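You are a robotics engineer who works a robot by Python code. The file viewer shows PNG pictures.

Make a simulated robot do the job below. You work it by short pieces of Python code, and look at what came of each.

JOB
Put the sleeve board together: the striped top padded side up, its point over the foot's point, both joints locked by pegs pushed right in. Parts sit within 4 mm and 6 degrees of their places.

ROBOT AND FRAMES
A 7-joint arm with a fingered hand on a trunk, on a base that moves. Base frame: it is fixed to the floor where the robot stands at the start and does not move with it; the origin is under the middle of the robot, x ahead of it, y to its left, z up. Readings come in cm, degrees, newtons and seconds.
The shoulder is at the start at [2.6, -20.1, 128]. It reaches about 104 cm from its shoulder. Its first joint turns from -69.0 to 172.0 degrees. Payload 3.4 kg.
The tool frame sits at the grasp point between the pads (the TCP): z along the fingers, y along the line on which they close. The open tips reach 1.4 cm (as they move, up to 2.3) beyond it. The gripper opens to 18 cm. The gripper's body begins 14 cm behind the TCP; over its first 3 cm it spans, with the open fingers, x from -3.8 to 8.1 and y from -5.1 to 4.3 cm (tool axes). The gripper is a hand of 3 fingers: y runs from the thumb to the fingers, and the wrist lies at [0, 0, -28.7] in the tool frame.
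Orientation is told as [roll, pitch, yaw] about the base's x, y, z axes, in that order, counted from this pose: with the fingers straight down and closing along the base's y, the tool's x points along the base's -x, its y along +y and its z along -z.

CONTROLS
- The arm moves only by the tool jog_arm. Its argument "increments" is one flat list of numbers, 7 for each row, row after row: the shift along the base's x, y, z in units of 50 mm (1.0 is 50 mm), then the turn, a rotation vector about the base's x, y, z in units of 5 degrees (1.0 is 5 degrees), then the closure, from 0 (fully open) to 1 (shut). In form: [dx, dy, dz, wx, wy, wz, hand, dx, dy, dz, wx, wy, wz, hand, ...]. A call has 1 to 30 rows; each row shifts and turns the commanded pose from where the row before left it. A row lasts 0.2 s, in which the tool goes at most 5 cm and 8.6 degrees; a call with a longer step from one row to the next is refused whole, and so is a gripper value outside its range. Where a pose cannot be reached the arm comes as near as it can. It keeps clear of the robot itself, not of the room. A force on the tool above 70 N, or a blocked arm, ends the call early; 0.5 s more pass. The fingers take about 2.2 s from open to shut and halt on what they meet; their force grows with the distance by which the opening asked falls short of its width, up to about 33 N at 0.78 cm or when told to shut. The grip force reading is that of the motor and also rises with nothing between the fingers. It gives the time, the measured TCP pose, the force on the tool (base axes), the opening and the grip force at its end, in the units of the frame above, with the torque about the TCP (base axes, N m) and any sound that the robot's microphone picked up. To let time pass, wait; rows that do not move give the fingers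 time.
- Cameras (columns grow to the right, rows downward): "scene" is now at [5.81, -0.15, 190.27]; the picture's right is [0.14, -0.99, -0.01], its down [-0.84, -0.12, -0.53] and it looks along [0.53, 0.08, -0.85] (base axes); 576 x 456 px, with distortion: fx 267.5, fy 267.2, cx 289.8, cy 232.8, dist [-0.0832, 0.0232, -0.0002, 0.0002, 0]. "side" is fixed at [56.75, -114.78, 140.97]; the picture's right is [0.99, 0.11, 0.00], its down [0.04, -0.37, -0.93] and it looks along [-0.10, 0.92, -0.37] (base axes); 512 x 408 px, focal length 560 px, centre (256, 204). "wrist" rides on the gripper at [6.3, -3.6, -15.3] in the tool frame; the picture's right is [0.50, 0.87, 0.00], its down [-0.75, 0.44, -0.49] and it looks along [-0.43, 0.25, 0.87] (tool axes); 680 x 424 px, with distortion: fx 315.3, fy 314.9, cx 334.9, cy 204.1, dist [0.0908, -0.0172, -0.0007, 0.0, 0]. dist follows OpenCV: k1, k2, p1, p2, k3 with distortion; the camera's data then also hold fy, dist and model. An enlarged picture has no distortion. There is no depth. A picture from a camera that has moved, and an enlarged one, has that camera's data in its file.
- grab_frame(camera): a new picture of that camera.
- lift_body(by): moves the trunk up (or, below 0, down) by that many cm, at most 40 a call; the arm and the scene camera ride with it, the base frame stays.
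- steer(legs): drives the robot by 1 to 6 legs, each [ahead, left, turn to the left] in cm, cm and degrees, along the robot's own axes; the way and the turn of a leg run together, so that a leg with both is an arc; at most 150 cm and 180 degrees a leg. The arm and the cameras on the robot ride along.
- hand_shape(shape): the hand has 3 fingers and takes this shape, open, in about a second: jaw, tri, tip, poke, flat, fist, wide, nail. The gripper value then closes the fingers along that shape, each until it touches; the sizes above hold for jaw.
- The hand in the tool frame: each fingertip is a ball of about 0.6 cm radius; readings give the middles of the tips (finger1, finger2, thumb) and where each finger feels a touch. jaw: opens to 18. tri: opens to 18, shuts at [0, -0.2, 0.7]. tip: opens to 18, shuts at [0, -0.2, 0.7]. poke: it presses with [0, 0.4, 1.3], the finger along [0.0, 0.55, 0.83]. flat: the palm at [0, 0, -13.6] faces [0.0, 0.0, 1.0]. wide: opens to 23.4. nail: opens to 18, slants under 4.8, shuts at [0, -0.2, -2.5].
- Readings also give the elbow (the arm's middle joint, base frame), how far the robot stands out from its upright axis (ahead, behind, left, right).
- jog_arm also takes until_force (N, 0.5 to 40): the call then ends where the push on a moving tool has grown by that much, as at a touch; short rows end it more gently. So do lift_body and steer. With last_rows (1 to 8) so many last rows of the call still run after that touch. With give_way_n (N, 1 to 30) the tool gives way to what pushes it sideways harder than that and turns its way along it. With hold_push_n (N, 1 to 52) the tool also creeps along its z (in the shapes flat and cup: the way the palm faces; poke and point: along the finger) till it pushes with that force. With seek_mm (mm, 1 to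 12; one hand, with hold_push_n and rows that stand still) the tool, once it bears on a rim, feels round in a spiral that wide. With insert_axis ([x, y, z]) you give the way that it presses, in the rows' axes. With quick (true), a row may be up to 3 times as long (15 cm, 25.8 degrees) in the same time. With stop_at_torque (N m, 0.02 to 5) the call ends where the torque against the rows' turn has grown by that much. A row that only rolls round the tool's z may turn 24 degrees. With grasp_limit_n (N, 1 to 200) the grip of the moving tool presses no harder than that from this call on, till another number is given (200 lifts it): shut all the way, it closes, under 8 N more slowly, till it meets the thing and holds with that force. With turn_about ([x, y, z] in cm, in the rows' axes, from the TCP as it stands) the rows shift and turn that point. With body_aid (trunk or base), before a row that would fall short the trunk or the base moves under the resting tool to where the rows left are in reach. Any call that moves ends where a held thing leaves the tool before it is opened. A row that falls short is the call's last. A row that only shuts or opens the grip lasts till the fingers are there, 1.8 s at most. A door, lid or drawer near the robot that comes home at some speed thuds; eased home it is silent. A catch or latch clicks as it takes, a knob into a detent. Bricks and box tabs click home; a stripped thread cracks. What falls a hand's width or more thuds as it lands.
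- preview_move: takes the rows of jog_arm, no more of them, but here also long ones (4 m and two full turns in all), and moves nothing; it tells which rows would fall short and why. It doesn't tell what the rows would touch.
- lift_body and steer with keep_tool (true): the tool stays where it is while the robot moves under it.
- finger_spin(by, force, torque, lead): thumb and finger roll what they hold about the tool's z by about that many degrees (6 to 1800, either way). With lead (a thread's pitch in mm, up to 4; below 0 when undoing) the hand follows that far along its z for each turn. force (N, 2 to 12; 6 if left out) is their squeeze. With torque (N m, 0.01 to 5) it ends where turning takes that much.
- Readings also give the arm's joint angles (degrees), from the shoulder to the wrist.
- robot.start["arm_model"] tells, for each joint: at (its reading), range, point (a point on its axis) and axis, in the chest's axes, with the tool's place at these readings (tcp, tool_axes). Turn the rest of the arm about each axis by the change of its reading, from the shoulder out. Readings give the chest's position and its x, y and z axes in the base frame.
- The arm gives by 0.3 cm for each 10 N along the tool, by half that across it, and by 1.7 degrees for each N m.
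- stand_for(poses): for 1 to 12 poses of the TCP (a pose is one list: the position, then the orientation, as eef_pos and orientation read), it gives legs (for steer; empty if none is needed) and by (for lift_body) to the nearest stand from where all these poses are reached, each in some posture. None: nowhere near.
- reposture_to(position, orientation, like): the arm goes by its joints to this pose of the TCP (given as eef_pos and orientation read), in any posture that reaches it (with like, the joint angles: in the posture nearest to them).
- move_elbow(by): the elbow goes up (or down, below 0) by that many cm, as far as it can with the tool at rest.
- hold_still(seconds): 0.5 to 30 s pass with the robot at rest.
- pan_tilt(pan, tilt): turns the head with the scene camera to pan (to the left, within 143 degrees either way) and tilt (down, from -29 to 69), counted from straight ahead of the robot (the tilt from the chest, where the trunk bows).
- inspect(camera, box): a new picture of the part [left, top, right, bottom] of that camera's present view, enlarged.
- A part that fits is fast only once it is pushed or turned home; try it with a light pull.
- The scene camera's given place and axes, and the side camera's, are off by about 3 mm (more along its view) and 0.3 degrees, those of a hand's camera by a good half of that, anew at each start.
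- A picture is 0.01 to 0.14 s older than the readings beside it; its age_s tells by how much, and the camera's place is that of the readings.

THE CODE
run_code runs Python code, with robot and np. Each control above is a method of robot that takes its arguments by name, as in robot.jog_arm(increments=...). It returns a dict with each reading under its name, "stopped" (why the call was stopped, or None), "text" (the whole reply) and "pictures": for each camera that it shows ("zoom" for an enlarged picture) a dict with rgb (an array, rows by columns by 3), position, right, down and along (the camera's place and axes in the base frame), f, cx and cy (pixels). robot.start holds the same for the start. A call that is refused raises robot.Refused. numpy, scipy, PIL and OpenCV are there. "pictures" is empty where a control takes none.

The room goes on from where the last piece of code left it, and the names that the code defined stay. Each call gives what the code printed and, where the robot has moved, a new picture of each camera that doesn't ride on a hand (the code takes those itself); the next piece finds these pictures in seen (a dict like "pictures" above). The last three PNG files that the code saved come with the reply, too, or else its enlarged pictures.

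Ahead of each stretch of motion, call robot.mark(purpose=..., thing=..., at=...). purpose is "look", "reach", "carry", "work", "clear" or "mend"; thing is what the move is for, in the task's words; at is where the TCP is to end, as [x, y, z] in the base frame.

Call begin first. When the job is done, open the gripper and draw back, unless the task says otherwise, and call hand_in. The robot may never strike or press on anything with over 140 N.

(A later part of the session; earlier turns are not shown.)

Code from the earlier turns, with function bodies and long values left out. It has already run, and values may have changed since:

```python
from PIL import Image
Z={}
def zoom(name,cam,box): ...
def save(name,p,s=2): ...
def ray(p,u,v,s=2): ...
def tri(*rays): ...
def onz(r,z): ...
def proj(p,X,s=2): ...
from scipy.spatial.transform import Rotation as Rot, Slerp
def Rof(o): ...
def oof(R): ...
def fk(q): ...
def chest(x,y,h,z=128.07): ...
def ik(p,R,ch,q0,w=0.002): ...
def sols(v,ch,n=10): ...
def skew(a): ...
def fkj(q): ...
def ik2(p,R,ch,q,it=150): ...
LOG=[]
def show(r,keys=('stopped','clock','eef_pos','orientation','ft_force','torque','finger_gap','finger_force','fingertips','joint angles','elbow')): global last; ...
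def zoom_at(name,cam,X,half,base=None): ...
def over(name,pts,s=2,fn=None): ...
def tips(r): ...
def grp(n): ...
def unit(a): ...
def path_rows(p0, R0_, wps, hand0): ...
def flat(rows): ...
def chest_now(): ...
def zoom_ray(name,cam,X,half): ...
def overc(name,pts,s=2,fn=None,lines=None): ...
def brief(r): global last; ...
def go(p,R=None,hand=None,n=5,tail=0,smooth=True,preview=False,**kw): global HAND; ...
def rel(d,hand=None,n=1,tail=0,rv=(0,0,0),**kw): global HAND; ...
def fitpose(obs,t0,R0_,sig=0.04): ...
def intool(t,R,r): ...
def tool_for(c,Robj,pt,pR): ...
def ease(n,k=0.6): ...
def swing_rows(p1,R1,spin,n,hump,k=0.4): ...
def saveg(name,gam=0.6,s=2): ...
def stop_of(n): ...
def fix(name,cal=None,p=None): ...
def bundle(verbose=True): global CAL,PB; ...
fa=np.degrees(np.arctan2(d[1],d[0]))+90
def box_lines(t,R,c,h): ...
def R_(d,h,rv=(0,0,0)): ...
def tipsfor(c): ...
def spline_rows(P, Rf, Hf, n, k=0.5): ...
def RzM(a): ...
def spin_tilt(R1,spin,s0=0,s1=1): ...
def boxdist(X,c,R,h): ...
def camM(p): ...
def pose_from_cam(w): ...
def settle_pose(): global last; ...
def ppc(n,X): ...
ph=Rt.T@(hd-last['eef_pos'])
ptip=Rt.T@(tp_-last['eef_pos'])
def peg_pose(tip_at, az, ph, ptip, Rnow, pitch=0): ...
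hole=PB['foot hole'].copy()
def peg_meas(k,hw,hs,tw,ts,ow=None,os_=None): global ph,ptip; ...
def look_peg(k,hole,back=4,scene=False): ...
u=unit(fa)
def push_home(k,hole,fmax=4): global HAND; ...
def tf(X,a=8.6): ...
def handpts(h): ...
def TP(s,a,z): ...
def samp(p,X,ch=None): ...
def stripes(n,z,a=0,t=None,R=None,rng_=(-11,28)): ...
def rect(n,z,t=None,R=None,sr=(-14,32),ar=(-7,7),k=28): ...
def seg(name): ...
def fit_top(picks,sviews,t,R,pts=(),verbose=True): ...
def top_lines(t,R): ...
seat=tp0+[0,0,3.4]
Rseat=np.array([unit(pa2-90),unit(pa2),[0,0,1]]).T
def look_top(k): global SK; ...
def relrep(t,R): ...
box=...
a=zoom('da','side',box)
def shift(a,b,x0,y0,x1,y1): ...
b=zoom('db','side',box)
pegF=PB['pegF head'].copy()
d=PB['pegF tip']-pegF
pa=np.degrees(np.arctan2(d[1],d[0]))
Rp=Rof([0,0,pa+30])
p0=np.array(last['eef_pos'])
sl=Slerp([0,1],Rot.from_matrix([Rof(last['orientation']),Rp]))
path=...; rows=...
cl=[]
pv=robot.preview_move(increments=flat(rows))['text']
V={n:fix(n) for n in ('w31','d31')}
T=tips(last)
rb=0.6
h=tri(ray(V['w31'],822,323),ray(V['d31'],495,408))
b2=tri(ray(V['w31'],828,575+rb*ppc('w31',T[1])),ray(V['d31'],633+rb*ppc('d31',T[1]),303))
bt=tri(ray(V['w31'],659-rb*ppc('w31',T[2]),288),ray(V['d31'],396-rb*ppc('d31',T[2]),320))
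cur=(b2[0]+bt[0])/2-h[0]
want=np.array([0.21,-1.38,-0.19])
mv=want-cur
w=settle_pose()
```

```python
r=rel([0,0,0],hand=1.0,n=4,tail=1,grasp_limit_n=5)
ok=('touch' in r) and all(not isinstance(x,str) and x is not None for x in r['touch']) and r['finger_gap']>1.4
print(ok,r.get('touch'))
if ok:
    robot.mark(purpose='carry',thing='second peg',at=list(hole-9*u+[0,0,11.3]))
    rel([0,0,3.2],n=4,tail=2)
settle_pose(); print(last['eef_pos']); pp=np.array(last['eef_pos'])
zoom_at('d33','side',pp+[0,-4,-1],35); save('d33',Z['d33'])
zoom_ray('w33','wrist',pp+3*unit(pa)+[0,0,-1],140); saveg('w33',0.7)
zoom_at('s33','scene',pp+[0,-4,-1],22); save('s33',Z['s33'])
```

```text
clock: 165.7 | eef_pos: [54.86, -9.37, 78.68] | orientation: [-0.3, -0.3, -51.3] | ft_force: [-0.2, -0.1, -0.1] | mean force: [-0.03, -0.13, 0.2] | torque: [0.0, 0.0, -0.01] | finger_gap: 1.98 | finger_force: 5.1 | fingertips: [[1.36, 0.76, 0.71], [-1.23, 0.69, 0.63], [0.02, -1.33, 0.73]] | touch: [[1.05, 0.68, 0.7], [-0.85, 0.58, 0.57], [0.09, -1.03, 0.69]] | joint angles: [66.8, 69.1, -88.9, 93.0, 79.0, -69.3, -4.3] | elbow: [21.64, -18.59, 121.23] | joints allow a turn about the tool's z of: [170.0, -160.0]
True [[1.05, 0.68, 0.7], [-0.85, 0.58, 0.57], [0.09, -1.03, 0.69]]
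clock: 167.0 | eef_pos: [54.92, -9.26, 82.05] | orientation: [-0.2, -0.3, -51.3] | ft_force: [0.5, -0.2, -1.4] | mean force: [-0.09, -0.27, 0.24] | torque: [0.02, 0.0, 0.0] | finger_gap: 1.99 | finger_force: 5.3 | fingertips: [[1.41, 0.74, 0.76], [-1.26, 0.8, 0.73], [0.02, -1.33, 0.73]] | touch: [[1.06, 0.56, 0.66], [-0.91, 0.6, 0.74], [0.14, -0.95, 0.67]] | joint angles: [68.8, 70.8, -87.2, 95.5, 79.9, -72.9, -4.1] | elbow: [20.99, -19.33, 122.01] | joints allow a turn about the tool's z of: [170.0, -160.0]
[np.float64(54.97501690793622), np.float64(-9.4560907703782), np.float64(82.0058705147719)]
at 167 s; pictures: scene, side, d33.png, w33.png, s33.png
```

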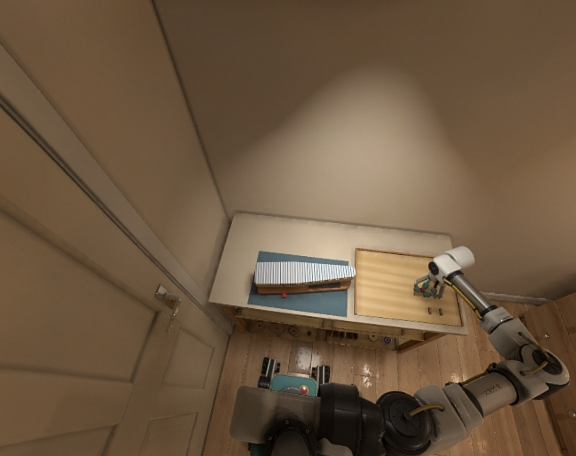

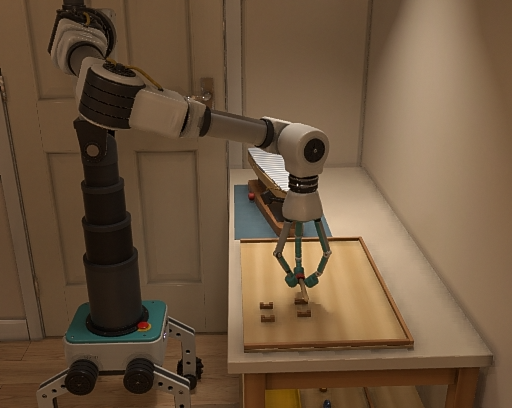

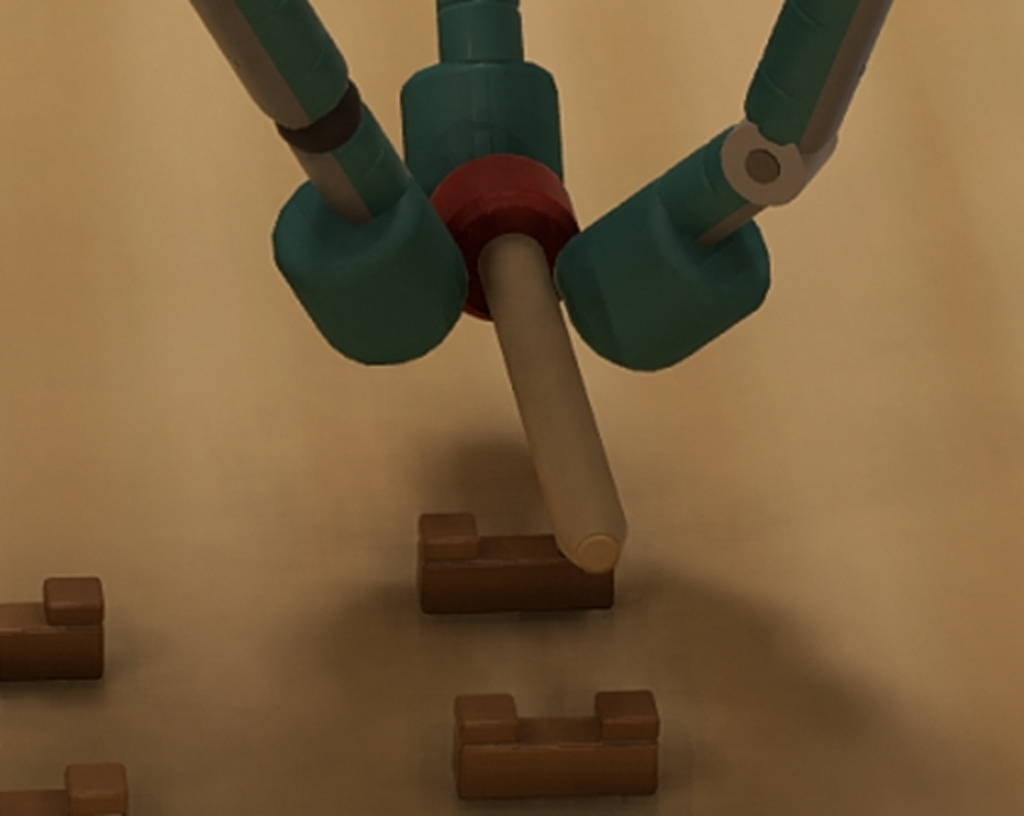

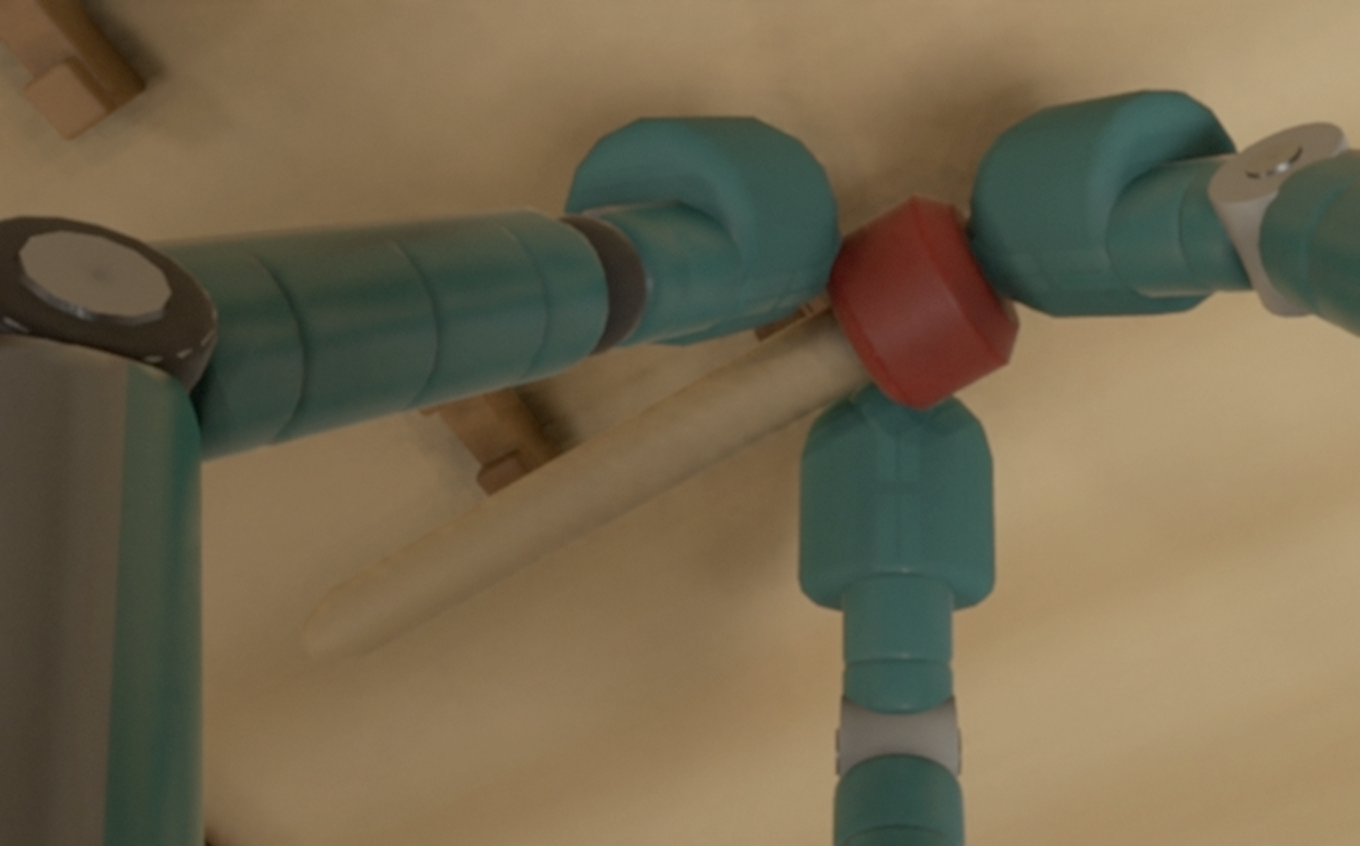

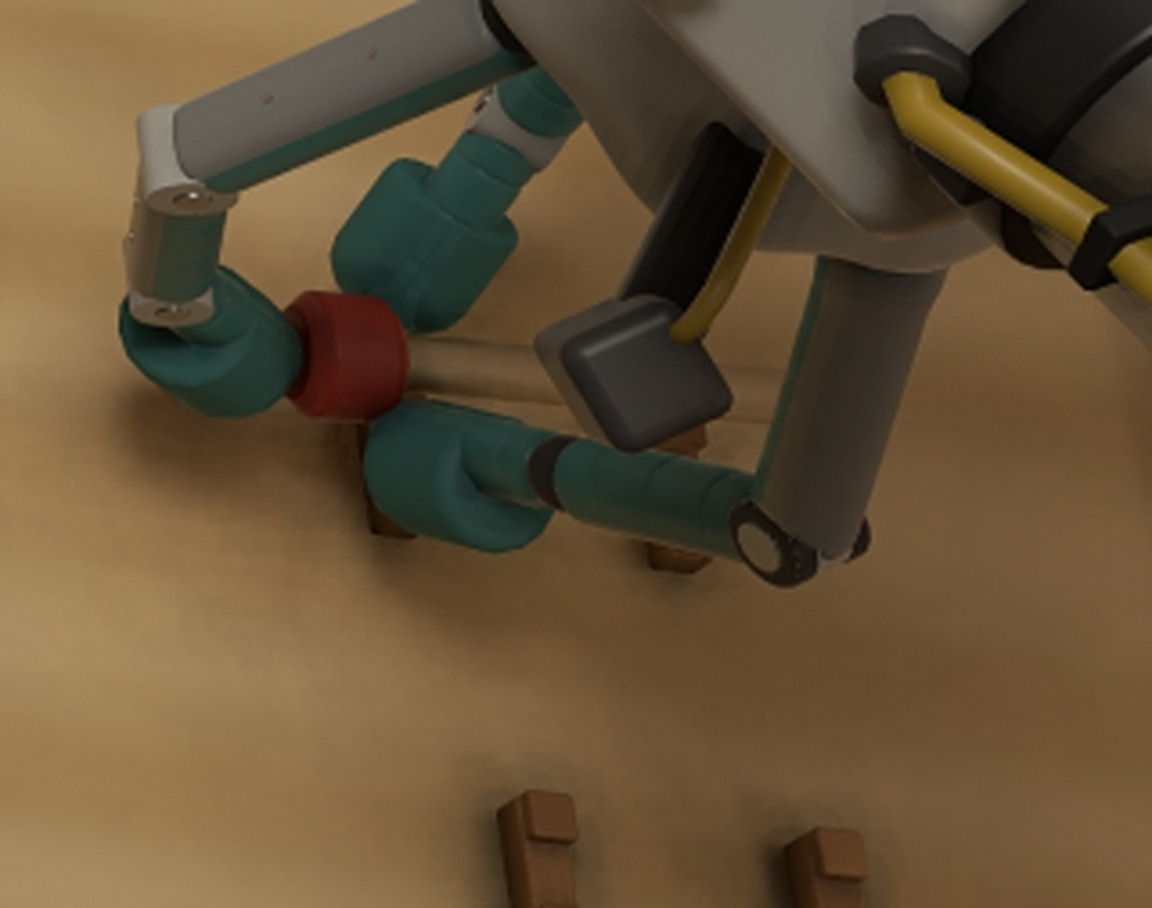

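```python
import inspect as _i
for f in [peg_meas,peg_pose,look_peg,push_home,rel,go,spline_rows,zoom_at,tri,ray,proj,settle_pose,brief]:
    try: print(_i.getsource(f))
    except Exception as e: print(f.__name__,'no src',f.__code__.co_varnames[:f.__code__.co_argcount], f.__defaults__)
o=peg_meas(33,(924,302),(506,237),(313,636),(597,551))
print(ph,ptip,np.linalg.norm(ph-ptip))
print(last['text'])
```

```text
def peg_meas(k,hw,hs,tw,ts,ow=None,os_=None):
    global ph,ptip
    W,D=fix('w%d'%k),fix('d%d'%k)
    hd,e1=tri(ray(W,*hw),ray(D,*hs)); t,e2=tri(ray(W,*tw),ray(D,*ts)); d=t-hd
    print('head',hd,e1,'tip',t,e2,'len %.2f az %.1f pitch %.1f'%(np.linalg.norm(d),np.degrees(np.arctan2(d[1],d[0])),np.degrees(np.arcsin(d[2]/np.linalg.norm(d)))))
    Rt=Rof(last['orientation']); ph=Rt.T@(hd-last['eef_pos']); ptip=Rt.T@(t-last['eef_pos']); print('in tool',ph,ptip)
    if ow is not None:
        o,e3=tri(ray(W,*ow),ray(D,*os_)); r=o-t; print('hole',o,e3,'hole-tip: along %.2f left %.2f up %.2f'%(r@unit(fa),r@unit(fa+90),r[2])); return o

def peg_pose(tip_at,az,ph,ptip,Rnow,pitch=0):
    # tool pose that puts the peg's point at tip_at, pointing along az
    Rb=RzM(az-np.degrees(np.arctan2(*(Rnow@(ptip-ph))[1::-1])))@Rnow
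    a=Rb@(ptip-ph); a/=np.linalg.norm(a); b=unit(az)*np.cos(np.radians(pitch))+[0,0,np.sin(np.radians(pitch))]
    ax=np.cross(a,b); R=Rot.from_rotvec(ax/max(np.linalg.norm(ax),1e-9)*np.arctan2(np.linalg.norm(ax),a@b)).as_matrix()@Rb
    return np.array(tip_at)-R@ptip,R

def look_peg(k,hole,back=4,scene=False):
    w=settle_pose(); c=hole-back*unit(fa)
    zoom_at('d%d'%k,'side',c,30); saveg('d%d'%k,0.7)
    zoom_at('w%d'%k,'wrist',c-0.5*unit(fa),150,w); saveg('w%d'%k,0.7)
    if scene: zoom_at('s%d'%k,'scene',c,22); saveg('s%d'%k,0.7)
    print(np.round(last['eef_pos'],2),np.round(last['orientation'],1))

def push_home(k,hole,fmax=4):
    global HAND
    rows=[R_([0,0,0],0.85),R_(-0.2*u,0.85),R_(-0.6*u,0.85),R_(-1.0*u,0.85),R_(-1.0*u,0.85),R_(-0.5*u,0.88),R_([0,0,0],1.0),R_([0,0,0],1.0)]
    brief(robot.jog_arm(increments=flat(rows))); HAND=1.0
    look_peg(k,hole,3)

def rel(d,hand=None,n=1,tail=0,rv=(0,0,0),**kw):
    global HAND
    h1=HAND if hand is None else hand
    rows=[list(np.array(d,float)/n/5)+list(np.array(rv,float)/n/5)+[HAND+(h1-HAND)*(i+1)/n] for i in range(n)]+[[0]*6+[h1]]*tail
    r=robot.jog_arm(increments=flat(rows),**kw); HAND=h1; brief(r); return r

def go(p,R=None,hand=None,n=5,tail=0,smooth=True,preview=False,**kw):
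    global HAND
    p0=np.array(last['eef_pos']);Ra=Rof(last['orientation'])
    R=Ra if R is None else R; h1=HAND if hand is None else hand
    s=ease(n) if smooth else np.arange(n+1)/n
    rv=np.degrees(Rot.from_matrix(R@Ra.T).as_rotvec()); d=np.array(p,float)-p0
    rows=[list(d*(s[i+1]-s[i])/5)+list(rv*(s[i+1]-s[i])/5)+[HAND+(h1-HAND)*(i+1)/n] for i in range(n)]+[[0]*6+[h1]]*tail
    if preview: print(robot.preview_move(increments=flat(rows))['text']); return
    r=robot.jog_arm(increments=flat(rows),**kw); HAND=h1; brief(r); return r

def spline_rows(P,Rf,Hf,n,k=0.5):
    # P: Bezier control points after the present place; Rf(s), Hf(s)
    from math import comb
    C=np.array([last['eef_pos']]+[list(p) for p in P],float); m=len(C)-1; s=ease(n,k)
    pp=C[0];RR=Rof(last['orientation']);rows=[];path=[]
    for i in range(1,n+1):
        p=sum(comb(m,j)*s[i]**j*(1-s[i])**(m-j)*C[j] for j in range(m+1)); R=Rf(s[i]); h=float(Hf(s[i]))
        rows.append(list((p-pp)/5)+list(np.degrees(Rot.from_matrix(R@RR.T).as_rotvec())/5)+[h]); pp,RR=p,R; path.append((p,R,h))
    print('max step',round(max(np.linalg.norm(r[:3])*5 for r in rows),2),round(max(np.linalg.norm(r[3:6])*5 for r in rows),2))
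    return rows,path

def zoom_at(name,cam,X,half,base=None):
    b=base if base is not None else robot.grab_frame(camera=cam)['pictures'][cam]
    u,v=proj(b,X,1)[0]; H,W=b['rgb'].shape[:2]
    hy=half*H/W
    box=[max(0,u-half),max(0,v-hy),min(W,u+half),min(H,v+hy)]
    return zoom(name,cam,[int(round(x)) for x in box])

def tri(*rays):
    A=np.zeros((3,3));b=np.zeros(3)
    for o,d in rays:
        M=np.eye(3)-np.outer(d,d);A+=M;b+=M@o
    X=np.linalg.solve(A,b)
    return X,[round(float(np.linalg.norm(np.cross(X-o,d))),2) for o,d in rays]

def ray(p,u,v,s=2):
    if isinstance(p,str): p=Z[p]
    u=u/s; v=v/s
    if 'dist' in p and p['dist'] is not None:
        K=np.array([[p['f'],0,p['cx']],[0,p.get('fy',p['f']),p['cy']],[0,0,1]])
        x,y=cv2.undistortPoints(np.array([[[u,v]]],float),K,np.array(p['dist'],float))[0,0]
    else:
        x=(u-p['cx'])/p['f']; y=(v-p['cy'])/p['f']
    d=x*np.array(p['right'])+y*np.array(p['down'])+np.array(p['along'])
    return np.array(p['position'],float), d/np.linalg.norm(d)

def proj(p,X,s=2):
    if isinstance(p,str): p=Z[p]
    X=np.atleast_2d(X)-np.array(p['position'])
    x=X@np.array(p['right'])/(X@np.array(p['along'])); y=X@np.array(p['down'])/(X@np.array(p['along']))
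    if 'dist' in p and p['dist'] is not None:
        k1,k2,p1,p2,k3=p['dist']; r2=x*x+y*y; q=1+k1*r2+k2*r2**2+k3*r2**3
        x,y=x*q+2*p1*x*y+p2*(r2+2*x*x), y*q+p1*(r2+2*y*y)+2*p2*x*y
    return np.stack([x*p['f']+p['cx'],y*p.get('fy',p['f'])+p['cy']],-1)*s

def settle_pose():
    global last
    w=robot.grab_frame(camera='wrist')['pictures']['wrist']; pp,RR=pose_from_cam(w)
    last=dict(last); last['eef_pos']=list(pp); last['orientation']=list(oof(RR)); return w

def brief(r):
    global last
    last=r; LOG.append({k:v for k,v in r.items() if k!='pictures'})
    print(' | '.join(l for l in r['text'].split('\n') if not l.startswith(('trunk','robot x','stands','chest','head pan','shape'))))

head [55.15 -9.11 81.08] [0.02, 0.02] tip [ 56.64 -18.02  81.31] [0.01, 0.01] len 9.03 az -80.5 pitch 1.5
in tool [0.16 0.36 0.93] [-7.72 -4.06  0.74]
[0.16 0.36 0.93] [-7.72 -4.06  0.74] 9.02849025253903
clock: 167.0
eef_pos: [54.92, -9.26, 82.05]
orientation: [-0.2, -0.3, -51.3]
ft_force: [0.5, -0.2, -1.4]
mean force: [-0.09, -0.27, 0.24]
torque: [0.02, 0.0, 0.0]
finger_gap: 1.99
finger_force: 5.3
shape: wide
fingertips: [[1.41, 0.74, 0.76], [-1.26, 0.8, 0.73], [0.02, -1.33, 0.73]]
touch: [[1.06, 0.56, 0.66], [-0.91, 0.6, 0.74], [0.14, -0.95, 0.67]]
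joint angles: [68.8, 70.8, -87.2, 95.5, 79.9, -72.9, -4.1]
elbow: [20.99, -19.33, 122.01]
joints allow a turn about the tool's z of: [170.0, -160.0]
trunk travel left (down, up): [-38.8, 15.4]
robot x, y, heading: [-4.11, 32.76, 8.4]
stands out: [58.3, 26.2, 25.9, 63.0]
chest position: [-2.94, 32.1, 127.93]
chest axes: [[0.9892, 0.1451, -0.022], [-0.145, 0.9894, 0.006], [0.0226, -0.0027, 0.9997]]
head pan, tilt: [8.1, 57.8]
at 167 s; pictures: none, as the robot has not moved
```

```python
from PIL import Image
hole2=np.array([38.7,48.0,87.5])
Z['sfull']=robot.grab_frame(camera='scene')['pictures']['scene']
Image.fromarray(Z['sfull']['rgb']).resize((1152,912)).save('sfull.png')
zoom_at('s34','scene',hole2+[2,0,-3],36); saveg('s34',0.7)
zoom_at('d34','side',hole2+[2,0,-3],45); saveg('d34',0.7)
print(proj('s34',hole2),proj('d34',hole2), proj('s34',hole),proj('d34',hole))
```

```text
[[554.51 481.69]] [[436.43 301.34]] [[568.97 615.96]] [[436.91 655.54]]
at 167 s; pictures: sfull.png, s34.png, d34.png
```

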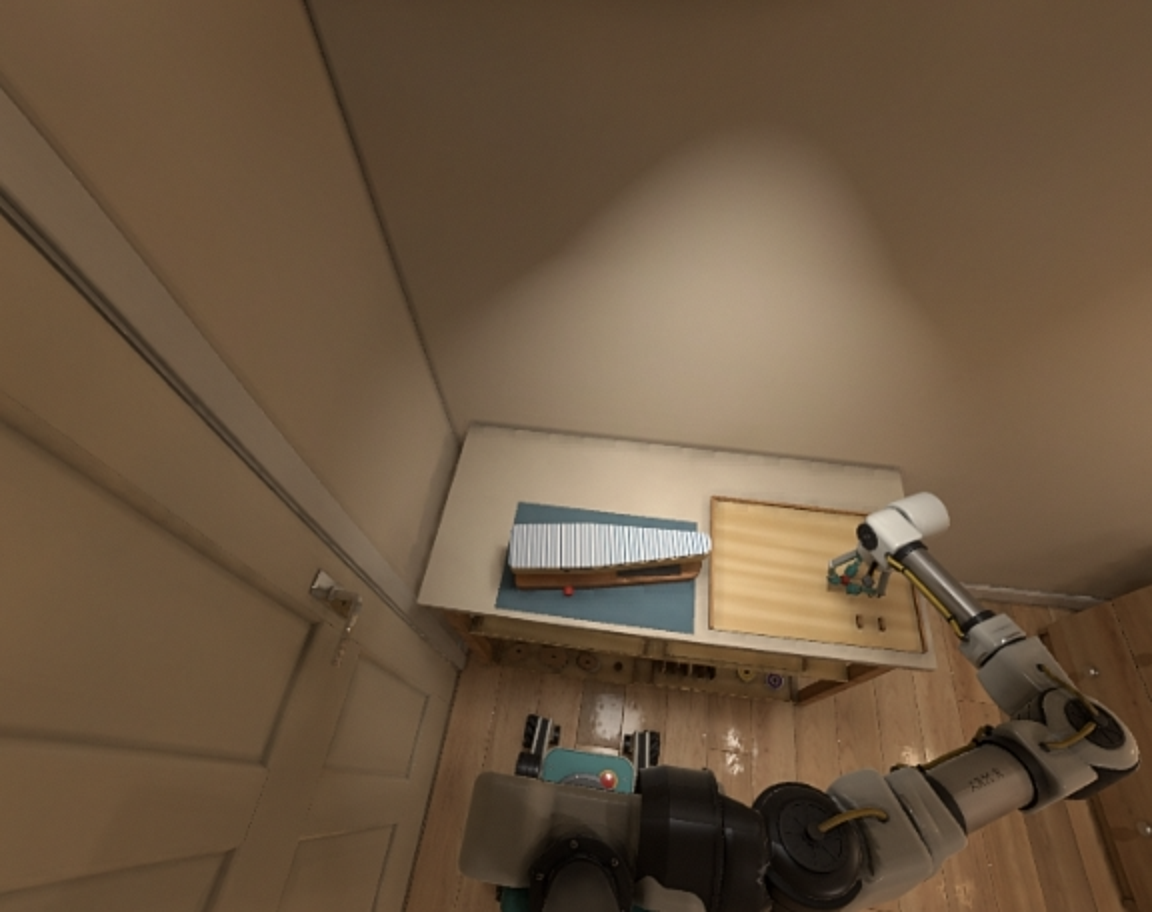

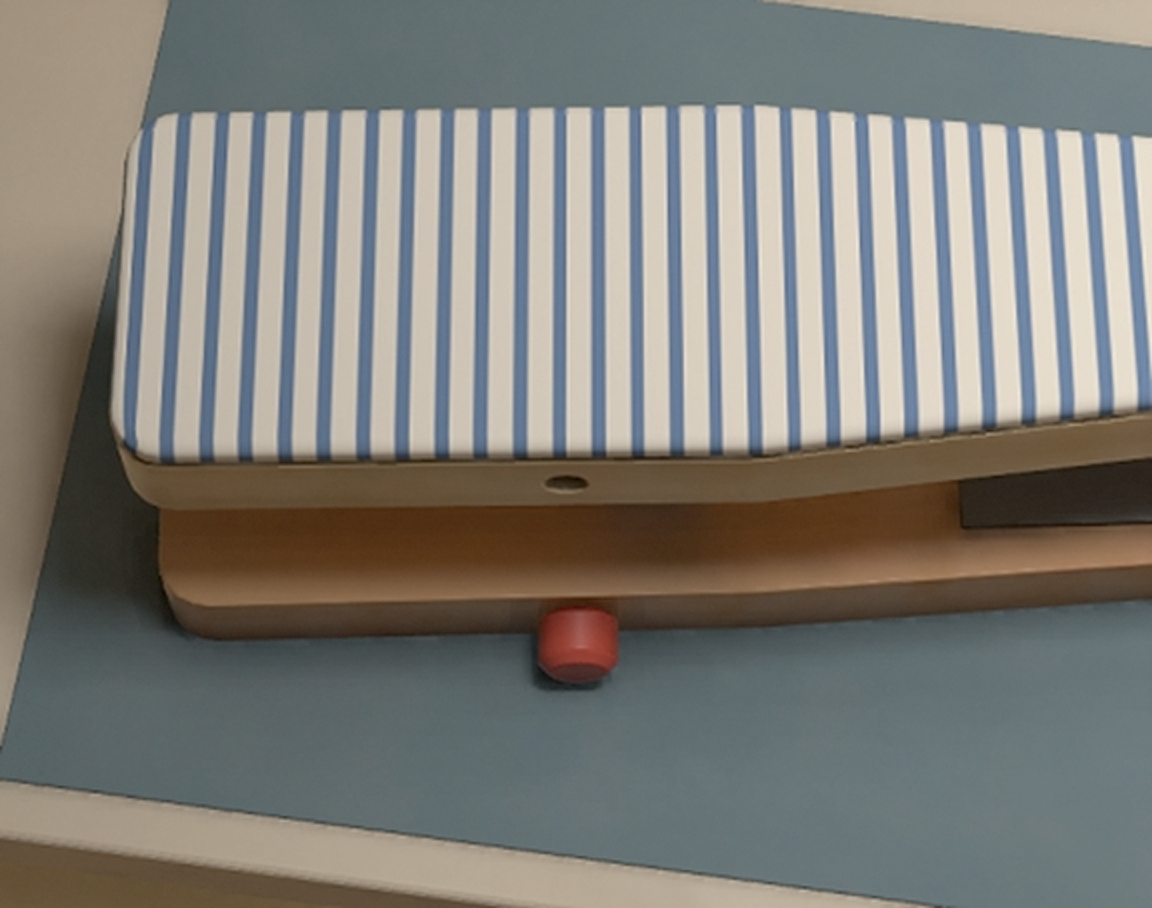

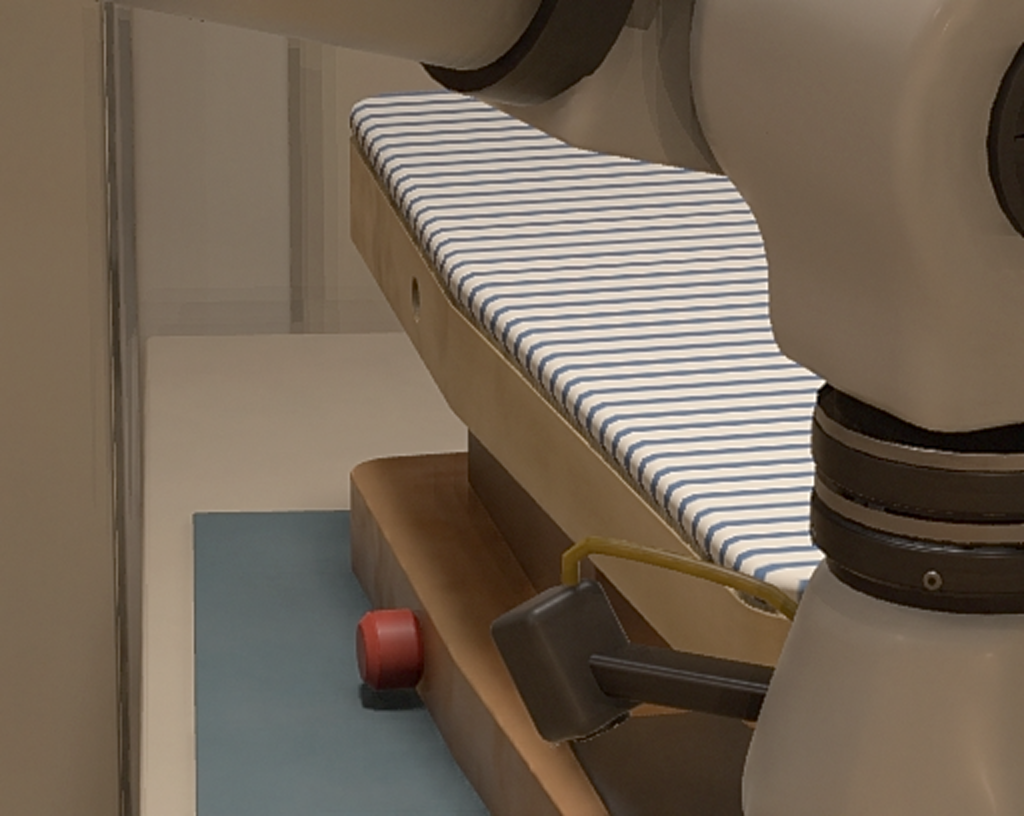

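```python
h2,e=tri(ray(fix('s34'),566,485),ray(fix('d34'),416,298)); print(h2,e)
hl,e=tri(ray(fix('s34'),577,671),ray(fix('d34'),361,652)); print('lower head end',hl,e, hl+1.7*u)
hole2=h2
Rnow=Rof(last['orientation']); p0=np.array(last['eef_pos'])
fa2=17.0; u2=unit(fa2)
p1,R1=peg_pose(hole2-1.0*u2+[0,0,0.2],fa2,ph,ptip,Rnow); print(p1,oof(R1))
sl=Slerp([0,1],Rot.from_matrix([Rnow,R1]))
rows,path=spline_rows([p0+[-3,8,4],[36,18,90],p1+10*unit(fa-90)-1.0*u+[0,0,2.0],p1],lambda s: sl(min(1,s/0.9)).as_matrix(),lambda s:1.0,26,k=0.7)
v=unit(fa+90)
for p,R,h in path:
    t=p+R@ptip; print(np.round(p,1),'yaw %.0f'%oof(R)[2],'tip rel. hole: along %.1f left %.1f up %.1f'%((t-hole2)@u,(t-hole2)@v,t[2]-hole2[2]))
print(robot.preview_move(increments=flat(rows))['text'])
q=np.array(last['joint angles'])
for p,R,h in path:
    q,err,pts=ik2(p,R,chest_now(),q,30)
print(np.round(q),err)
```

```text
[38.71 47.97 87.36] [0.03, 0.03]
lower head end [37.23 47.52 77.26] [0.01, 0.01] [38.85 48.03 77.26]
[29.5  44.92 88.48] [ 0.62  1.03 46.26]
max step 3.77 5.62
[54.8 -9.  82.2] yaw -50 tip rel. hole: along -2.7 left -67.8 up -5.8
[54.5 -8.3 82.6] yaw -47 tip rel. hole: along -2.4 left -67.1 up -5.5
[54.  -7.3 83. ] yaw -45 tip rel. hole: along -2.2 left -66.0 up -5.1
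[53.3 -6.  83.4] yaw -41 tip rel. hole: along -1.9 left -64.6 up -4.6
[52.4 -4.5 84. ] yaw -38 tip rel. hole: along -1.7 left -62.8 up -4.1
[51.3 -2.6 84.6] yaw -34 tip rel. hole: along -1.6 left -60.6 up -3.5
[50.  -0.4 85.2] yaw -29 tip rel. hole: along -1.5 left -58.0 up -2.9
[48.5  2.  85.8] yaw -24 tip rel. hole: along -1.5 left -54.9 up -2.3
[46.8  4.8 86.4] yaw -19 tip rel. hole: along -1.6 left -51.5 up -1.7
[45.1  7.7 87. ] yaw -14 tip rel. hole: along -1.7 left -47.8 up -1.1
[43.2 10.8 87.6] yaw -8 tip rel. hole: along -1.8 left -43.8 up -0.6
[41.4 14.1 88.1] yaw -3 tip rel. hole: along -1.9 left -39.6 up -0.1
[39.7 17.4 88.5] yaw 3 tip rel. hole: along -1.9 left -35.3 up 0.3
[38.  20.7 88.9] yaw 9 tip rel. hole: along -2.0 left -31.0 up 0.7
[36.5 23.9 89.2] yaw 14 tip rel. hole: along -2.0 left -26.8 up 1.0
[35.1 27.  89.4] yaw 20 tip rel. hole: along -1.9 left -22.7 up 1.1
[33.9 30.  89.5] yaw 25 tip rel. hole: along -1.9 left -18.8 up 1.2
[32.9 32.7 89.5] yaw 30 tip rel. hole: along -1.8 left -15.1 up 1.3
[32.1 35.2 89.5] yaw 35 tip rel. hole: along -1.7 left -11.8 up 1.2
[31.4 37.4 89.4] yaw 39 tip rel. hole: along -1.5 left -8.8 up 1.1
[30.8 39.3 89.2] yaw 44 tip rel. hole: along -1.4 left -6.1 up 1.0
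[30.4 41.  89.1] yaw 46 tip rel. hole: along -1.3 left -4.0 up 0.8
[30.1 42.4 88.9] yaw 46 tip rel. hole: along -1.2 left -2.6 up 0.6
[29.8 43.5 88.7] yaw 46 tip rel. hole: along -1.1 left -1.4 up 0.5
[29.6 44.3 88.6] yaw 46 tip rel. hole: along -1.1 left -0.6 up 0.3
[29.5 44.9 88.5] yaw 46 tip rel. hole: along -1.0 left 0.0 up 0.2
every row is in reach
fingertips at the last pose, as now bent (base frame): [[27.8, 44.6, 87.8], [29.7, 46.6, 87.8], [30.4, 44.1, 87.8]]
[  88.   17. -106.  129.   78.  -79.  -15.] 2.917186413863159e-14
at 167 s; pictures: scene, side
```

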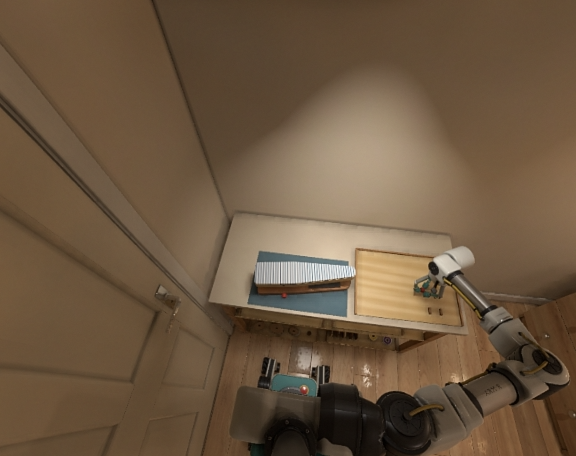

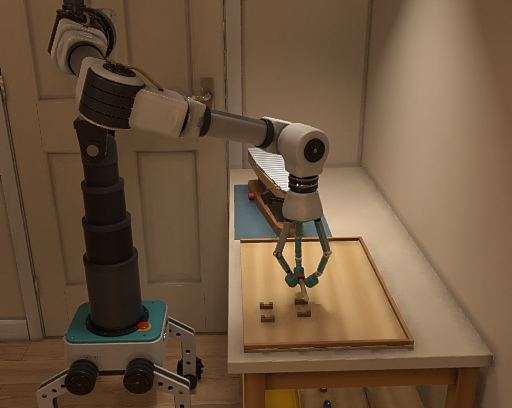

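```python
rows,path=spline_rows([p0+[-3,8,4],[35.5,18,90],p1+10*unit(fa-90)-2.0*u+[0,0,1.5],p1],lambda s: sl(min(1,s/0.9)).as_matrix(),lambda s:1.0,28,k=0.7)
robot.mark(purpose='carry',thing='second peg',at=[float(x) for x in p1])
r=robot.jog_arm(increments=flat(rows+[R_([0,0,0],1.0)])); brief(r)
look_peg(35,hole2,4)
```

```text
max step 3.51 5.22
clock: 173.1 | eef_pos: [29.45, 45.01, 88.53] | orientation: [0.8, 0.5, 46.0] | ft_force: [0.4, -0.5, 0.6] | torque: [-0.01, -0.01, 0.03] | finger_gap: 1.84 | finger_force: 5.2 | fingertips: [[1.26, 0.8, 0.78], [-1.26, 0.8, 0.73], [0.02, -1.33, 0.73]] | touch: [[1.05, 0.64, 0.78], [-0.93, 0.77, 0.69], [0.1, -0.92, 0.69]] | joint angles: [74.1, 18.5, -94.7, 128.8, 71.7, -91.9, -17.1] | elbow: [38.29, 9.38, 116.8] | joints allow a turn about the tool's z of: [200.0, -160.0]
[29.45 44.95 88.53] [ 0.9  0.6 46. ]
at 173 s; pictures: scene, side, d35.png, w35.png
```

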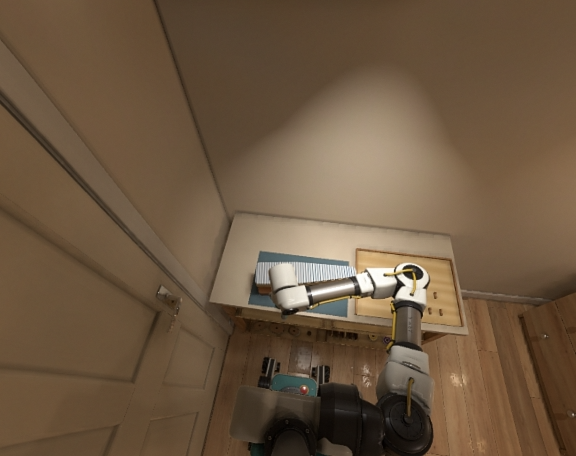

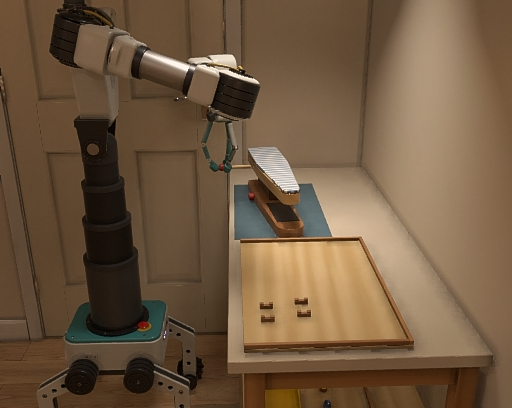

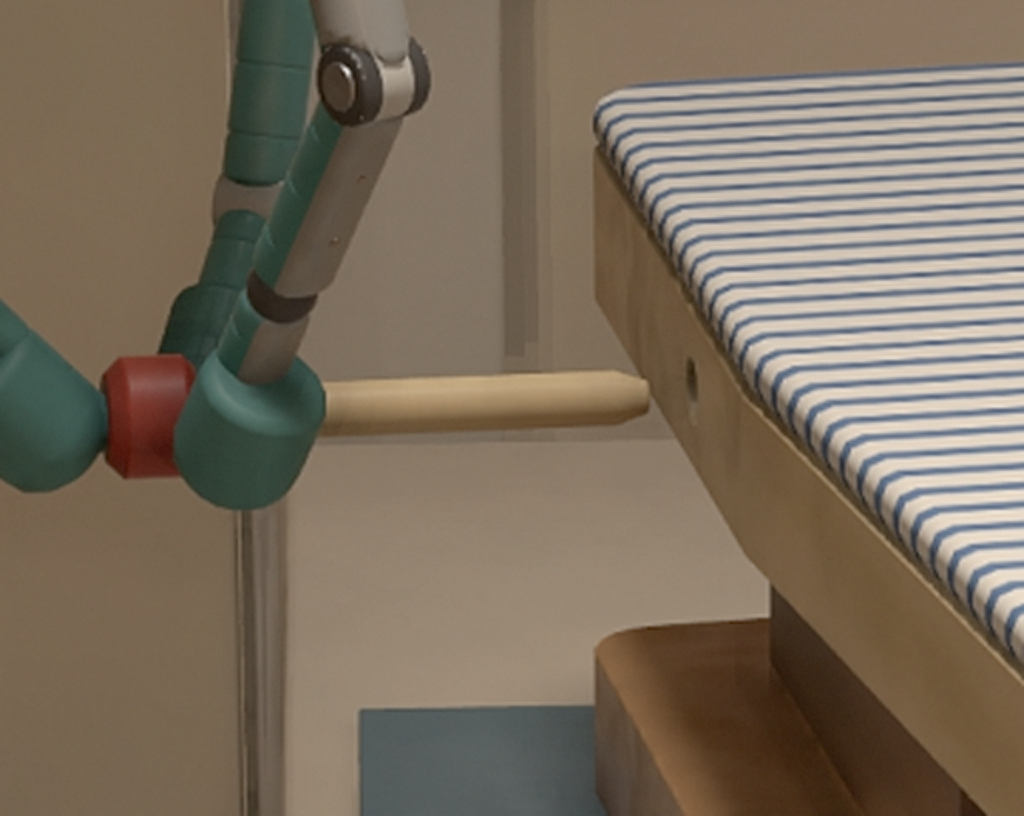

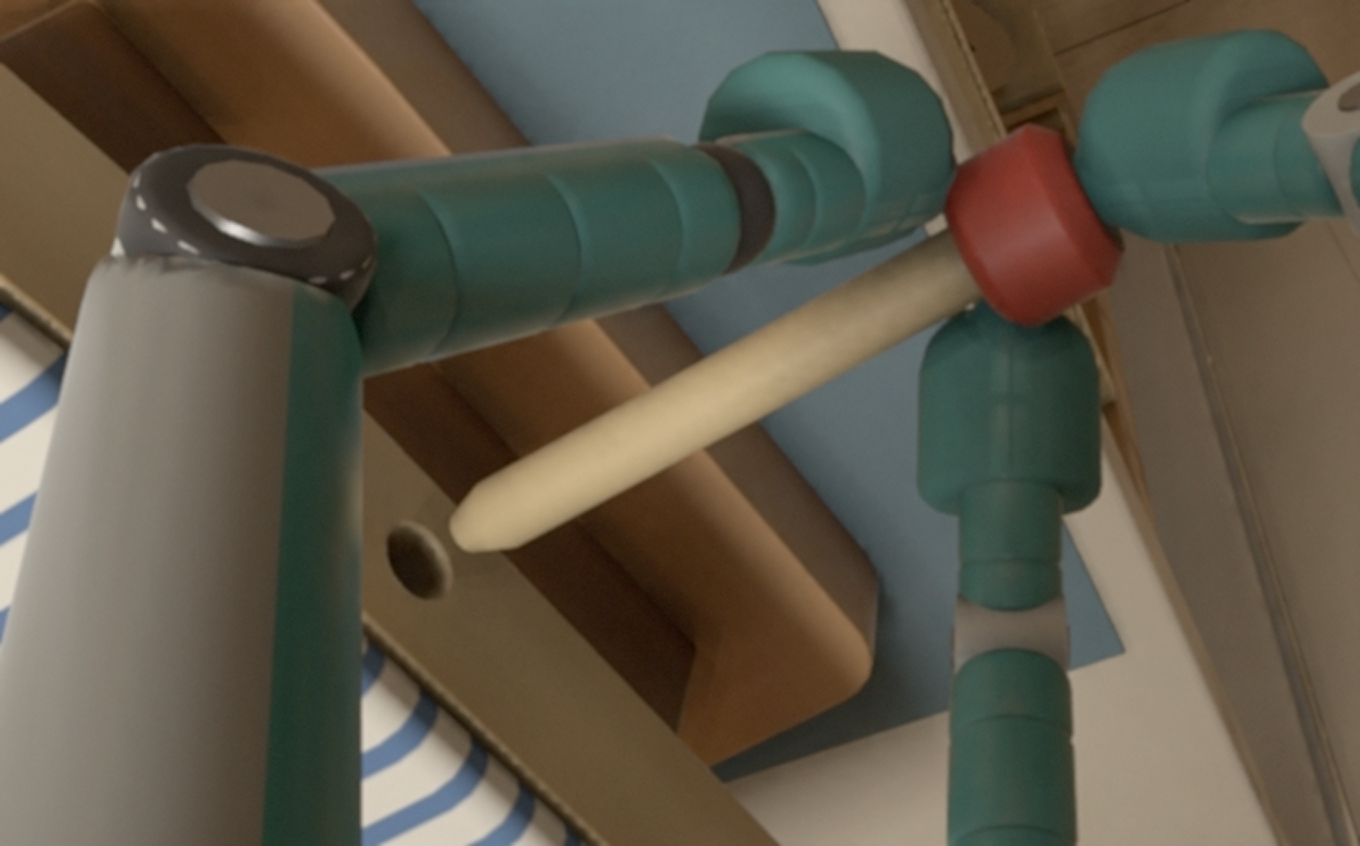

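```python
o=peg_meas(35,(1034,226),(154,416),(466,533),(646,396),(420,560),(692,392))
print(proj(fix('w35'),hole2),proj(fix('d35'),hole2))
```

```text
head [29.22 45.26 87.41] [0.15, 0.15] tip [37.89 47.9  87.21] [0.03, 0.03] len 9.07 az 16.9 pitch -1.3
in tool [-0.08  0.37  1.13] [-8.   -4.04  1.19]
hole [38.7  48.16 87.22] [0.03, 0.03] hole-tip: along 0.85 left 0.00 up 0.02
[[409.04 557.35]] [[690.14 388.78]]
at 173 s; pictures: none, as the robot has not moved
```

```python
Rt=Rof(last['orientation']); pt=np.array(last['eef_pos'])
for a in ([0.16,0.36,0.93],[-7.72,-4.06,0.74]):
    print(proj(fix('w35'),pt+Rt@a),proj(fix('d35'),pt+Rt@a))
# shaft direction from its two outlines in each picture
def plane(P,a,b):
    o,d1=ray(P,*a);_,d2=ray(P,*b); n=np.cross(d1,d2); return n/np.linalg.norm(n)
W,D=fix('w35'),fix('d35')
nw=plane(W,(511,461),(946,230))+plane(W,(548,531),(978,298))
nd=plane(D,(330,381),(612,371))+plane(D,(326,435),(614,425))
d=np.cross(nw,nd); d/=np.linalg.norm(d); d*=np.sign(d@u); print(np.degrees(np.arctan2(d[1],d[0])),np.degrees(np.arcsin(d[2])))
for L in LOG[-26:]: print(L['clock'],np.round(L['eef_pos'],2),L['orientation'],L['ft_force'],L.get('mean force'),L['finger_gap'])
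```

```text
[[1033.3   222.97]] [[135.35 409.38]]
[[459.92 538.92]] [[633.71 376.71]]
16.785635832598818 -1.5798314526229449
96.4 [ 47.63 -11.53  78.88] [-0.3, -0.1, -51.3] [0.0, 0.1, -0.3] None 4.05
98.6 [ 47.66 -11.53  78.89] [-0.3, -0.1, -51.3] [0.1, -0.7, -0.5] [0.11, -0.09, -0.11] 1.92
99.9 [ 47.73 -11.41  82.07] [-0.3, -0.1, -51.3] [-0.8, 0.8, 0.4] [0.12, -0.25, 0.06] 1.81
105.6 [29.3  44.93 78.96] [1.4, 2.8, 48.4] [0.1, 0.2, -0.9] None 1.81
106.5 [29.88 45.12 78.53] [1.5, 2.3, 47.9] [-0.4, 0.5, -0.7] None 1.81
108.2 [32.19 45.9  78.54] [1.5, 2.3, 47.9] [-0.1, 0.4, 0.0] None 1.81
110.7 [35.82 47.12 78.51] [1.5, 2.3, 47.9] [-0.7, -0.5, 0.4] [0.43, 0.0, -0.17] 1.81
114.9 [32.66 46.04 78.51] [1.4, 2.2, 47.9] [-0.5, 0.7, -0.3] [0.55, 0.04, 0.25] 0.0
118.2 [36.02 47.22 78.42] [1.4, 2.2, 47.9] [-0.1, -0.3, 0.2] [-3.9, -2.28, -0.06] 0.0
123.5 [64.12  2.84 83.91] [0.0, 0.3, -19.0] [0.3, -0.4, 0.1] None 15.36
125.9 [64.18  2.81 79.15] [-0.2, -0.3, -19.0] [0.6, -1.0, -0.4] None 15.37
129.2 [64.24  2.73 79.19] [-0.2, 0.0, -19.3] [0.1, -1.2, -1.4] [-0.7, -0.04, 0.03] 8.67
132.1 [64.04  2.71 82.24] [0.0, -0.1, -19.3] [0.0, -0.5, -5.6] [-0.1, -0.05, -5.09] 8.61
138.4 [41.42 45.49 92.38] [-1.7, -1.3, -12.1] [0.5, -0.2, -5.4] [-0.01, 0.12, -4.81] 8.6
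139.6 [41.39 45.29 91.77] [-1.9, -1.2, -12.2] [-1.0, 0.1, -5.6] None 8.6
141.3 [41.43 45.26 90.18] [-1.9, -1.2, -12.2] [-0.2, 0.7, -4.5] None 8.6
143.5 [41.4  45.46 88.52] [-2.7, -1.4, -12.2] [-0.7, -0.1, -2.2] None 8.63
145.3 [41.38 45.48 88.47] [-2.5, -1.6, -12.1] [-0.6, -1.1, 7.8] [-0.6, -1.13, 7.58] 8.64
146.8 [41.38 45.47 88.5 ] [-2.7, -1.5, -12.0] [0.3, 0.5, 0.7] [0.53, -0.08, 0.68] 8.64
154.6 [41.69 45.29 88.41] [-3.5, -3.1, -13.0] [6.8, 1.6, 0.6] [1.79, 0.56, 0.12] 11.54
156.7 [41.8  45.4  88.25] [-3.5, -3.1, -13.1] [0.3, -0.4, 0.0] [0.0, 0.11, 0.03] 16.84
162.4 [54.88 -9.28 81.42] [-0.3, -0.3, -51.3] [0.1, 0.0, -0.9] None 4.26
163.7 [54.87 -9.35 78.69] [-0.3, -0.3, -51.3] [0.6, 0.1, 0.1] [0.33, 0.4, -0.71] 4.26
165.7 [54.86 -9.37 78.68] [-0.3, -0.3, -51.3] [-0.2, -0.1, -0.1] [-0.03, -0.13, 0.2] 1.98
167.0 [54.92 -9.26 82.05] [-0.2, -0.3, -51.3] [0.5, -0.2, -1.4] [-0.09, -0.27, 0.24] 1.99
173.1 [29.45 45.01 88.53] [0.8, 0.5, 46.0] [0.4, -0.5, 0.6] None 1.84
at 173 s; pictures: none, as the robot has not moved
```

```python
Rn=Rof(last['orientation']); pn=np.array(last['eef_pos'])
pa,Ra_=peg_pose(o-0.25*u2,fa2,ph,ptip,Rn)
rv=np.degrees(Rot.from_matrix(Ra_@Rn.T).as_rotvec()); d0=pa-pn; print(d0,rv)
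rows=[list(d0/2/5)+list(rv/2/5)+[1.0]]*2+[R_(0.4*u2,1.0)]*15+[R_([0,0,0],1.0)]*2
robot.mark(purpose='work',thing='second peg',at=[float(x) for x in pa+6*u2])
r=robot.jog_arm(increments=flat(rows),until_force=3); brief(r); print(r['stopped'])
print('advance',(np.array(r['eef_pos'])-pa)@u2)
look_peg(36,hole2,2)
```

```text
[ 0.55  0.16 -0.18] [ 0.37 -1.2   0.1 ]
clock: 177.1 | eef_pos: [35.66, 46.95, 88.26] | orientation: [0.0, -0.1, 46.0] | ft_force: [-0.9, -0.1, -0.6] | mean force: [-0.05, 0.33, -0.28] | torque: [-0.01, 0.03, 0.02] | finger_gap: 1.84 | finger_force: 4.8 | fingertips: [[1.26, 0.8, 0.78], [-1.26, 0.8, 0.73], [0.02, -1.33, 0.73]] | touch: [[0.94, 0.64, 0.62], [-0.81, 0.71, 0.67], [0.1, -0.86, 0.69]] | joint angles: [75.5, 17.0, -93.4, 118.9, 72.9, -90.4, -25.5] | elbow: [38.73, 10.0, 117.82] | joints allow a turn about the tool's z of: [210.0, -150.0]
None
advance 5.949740416106113
[35.65 46.74 88.43] [ 0.1 -0.  46.1]
at 177 s; pictures: scene, side, d36.png, w36.png
```

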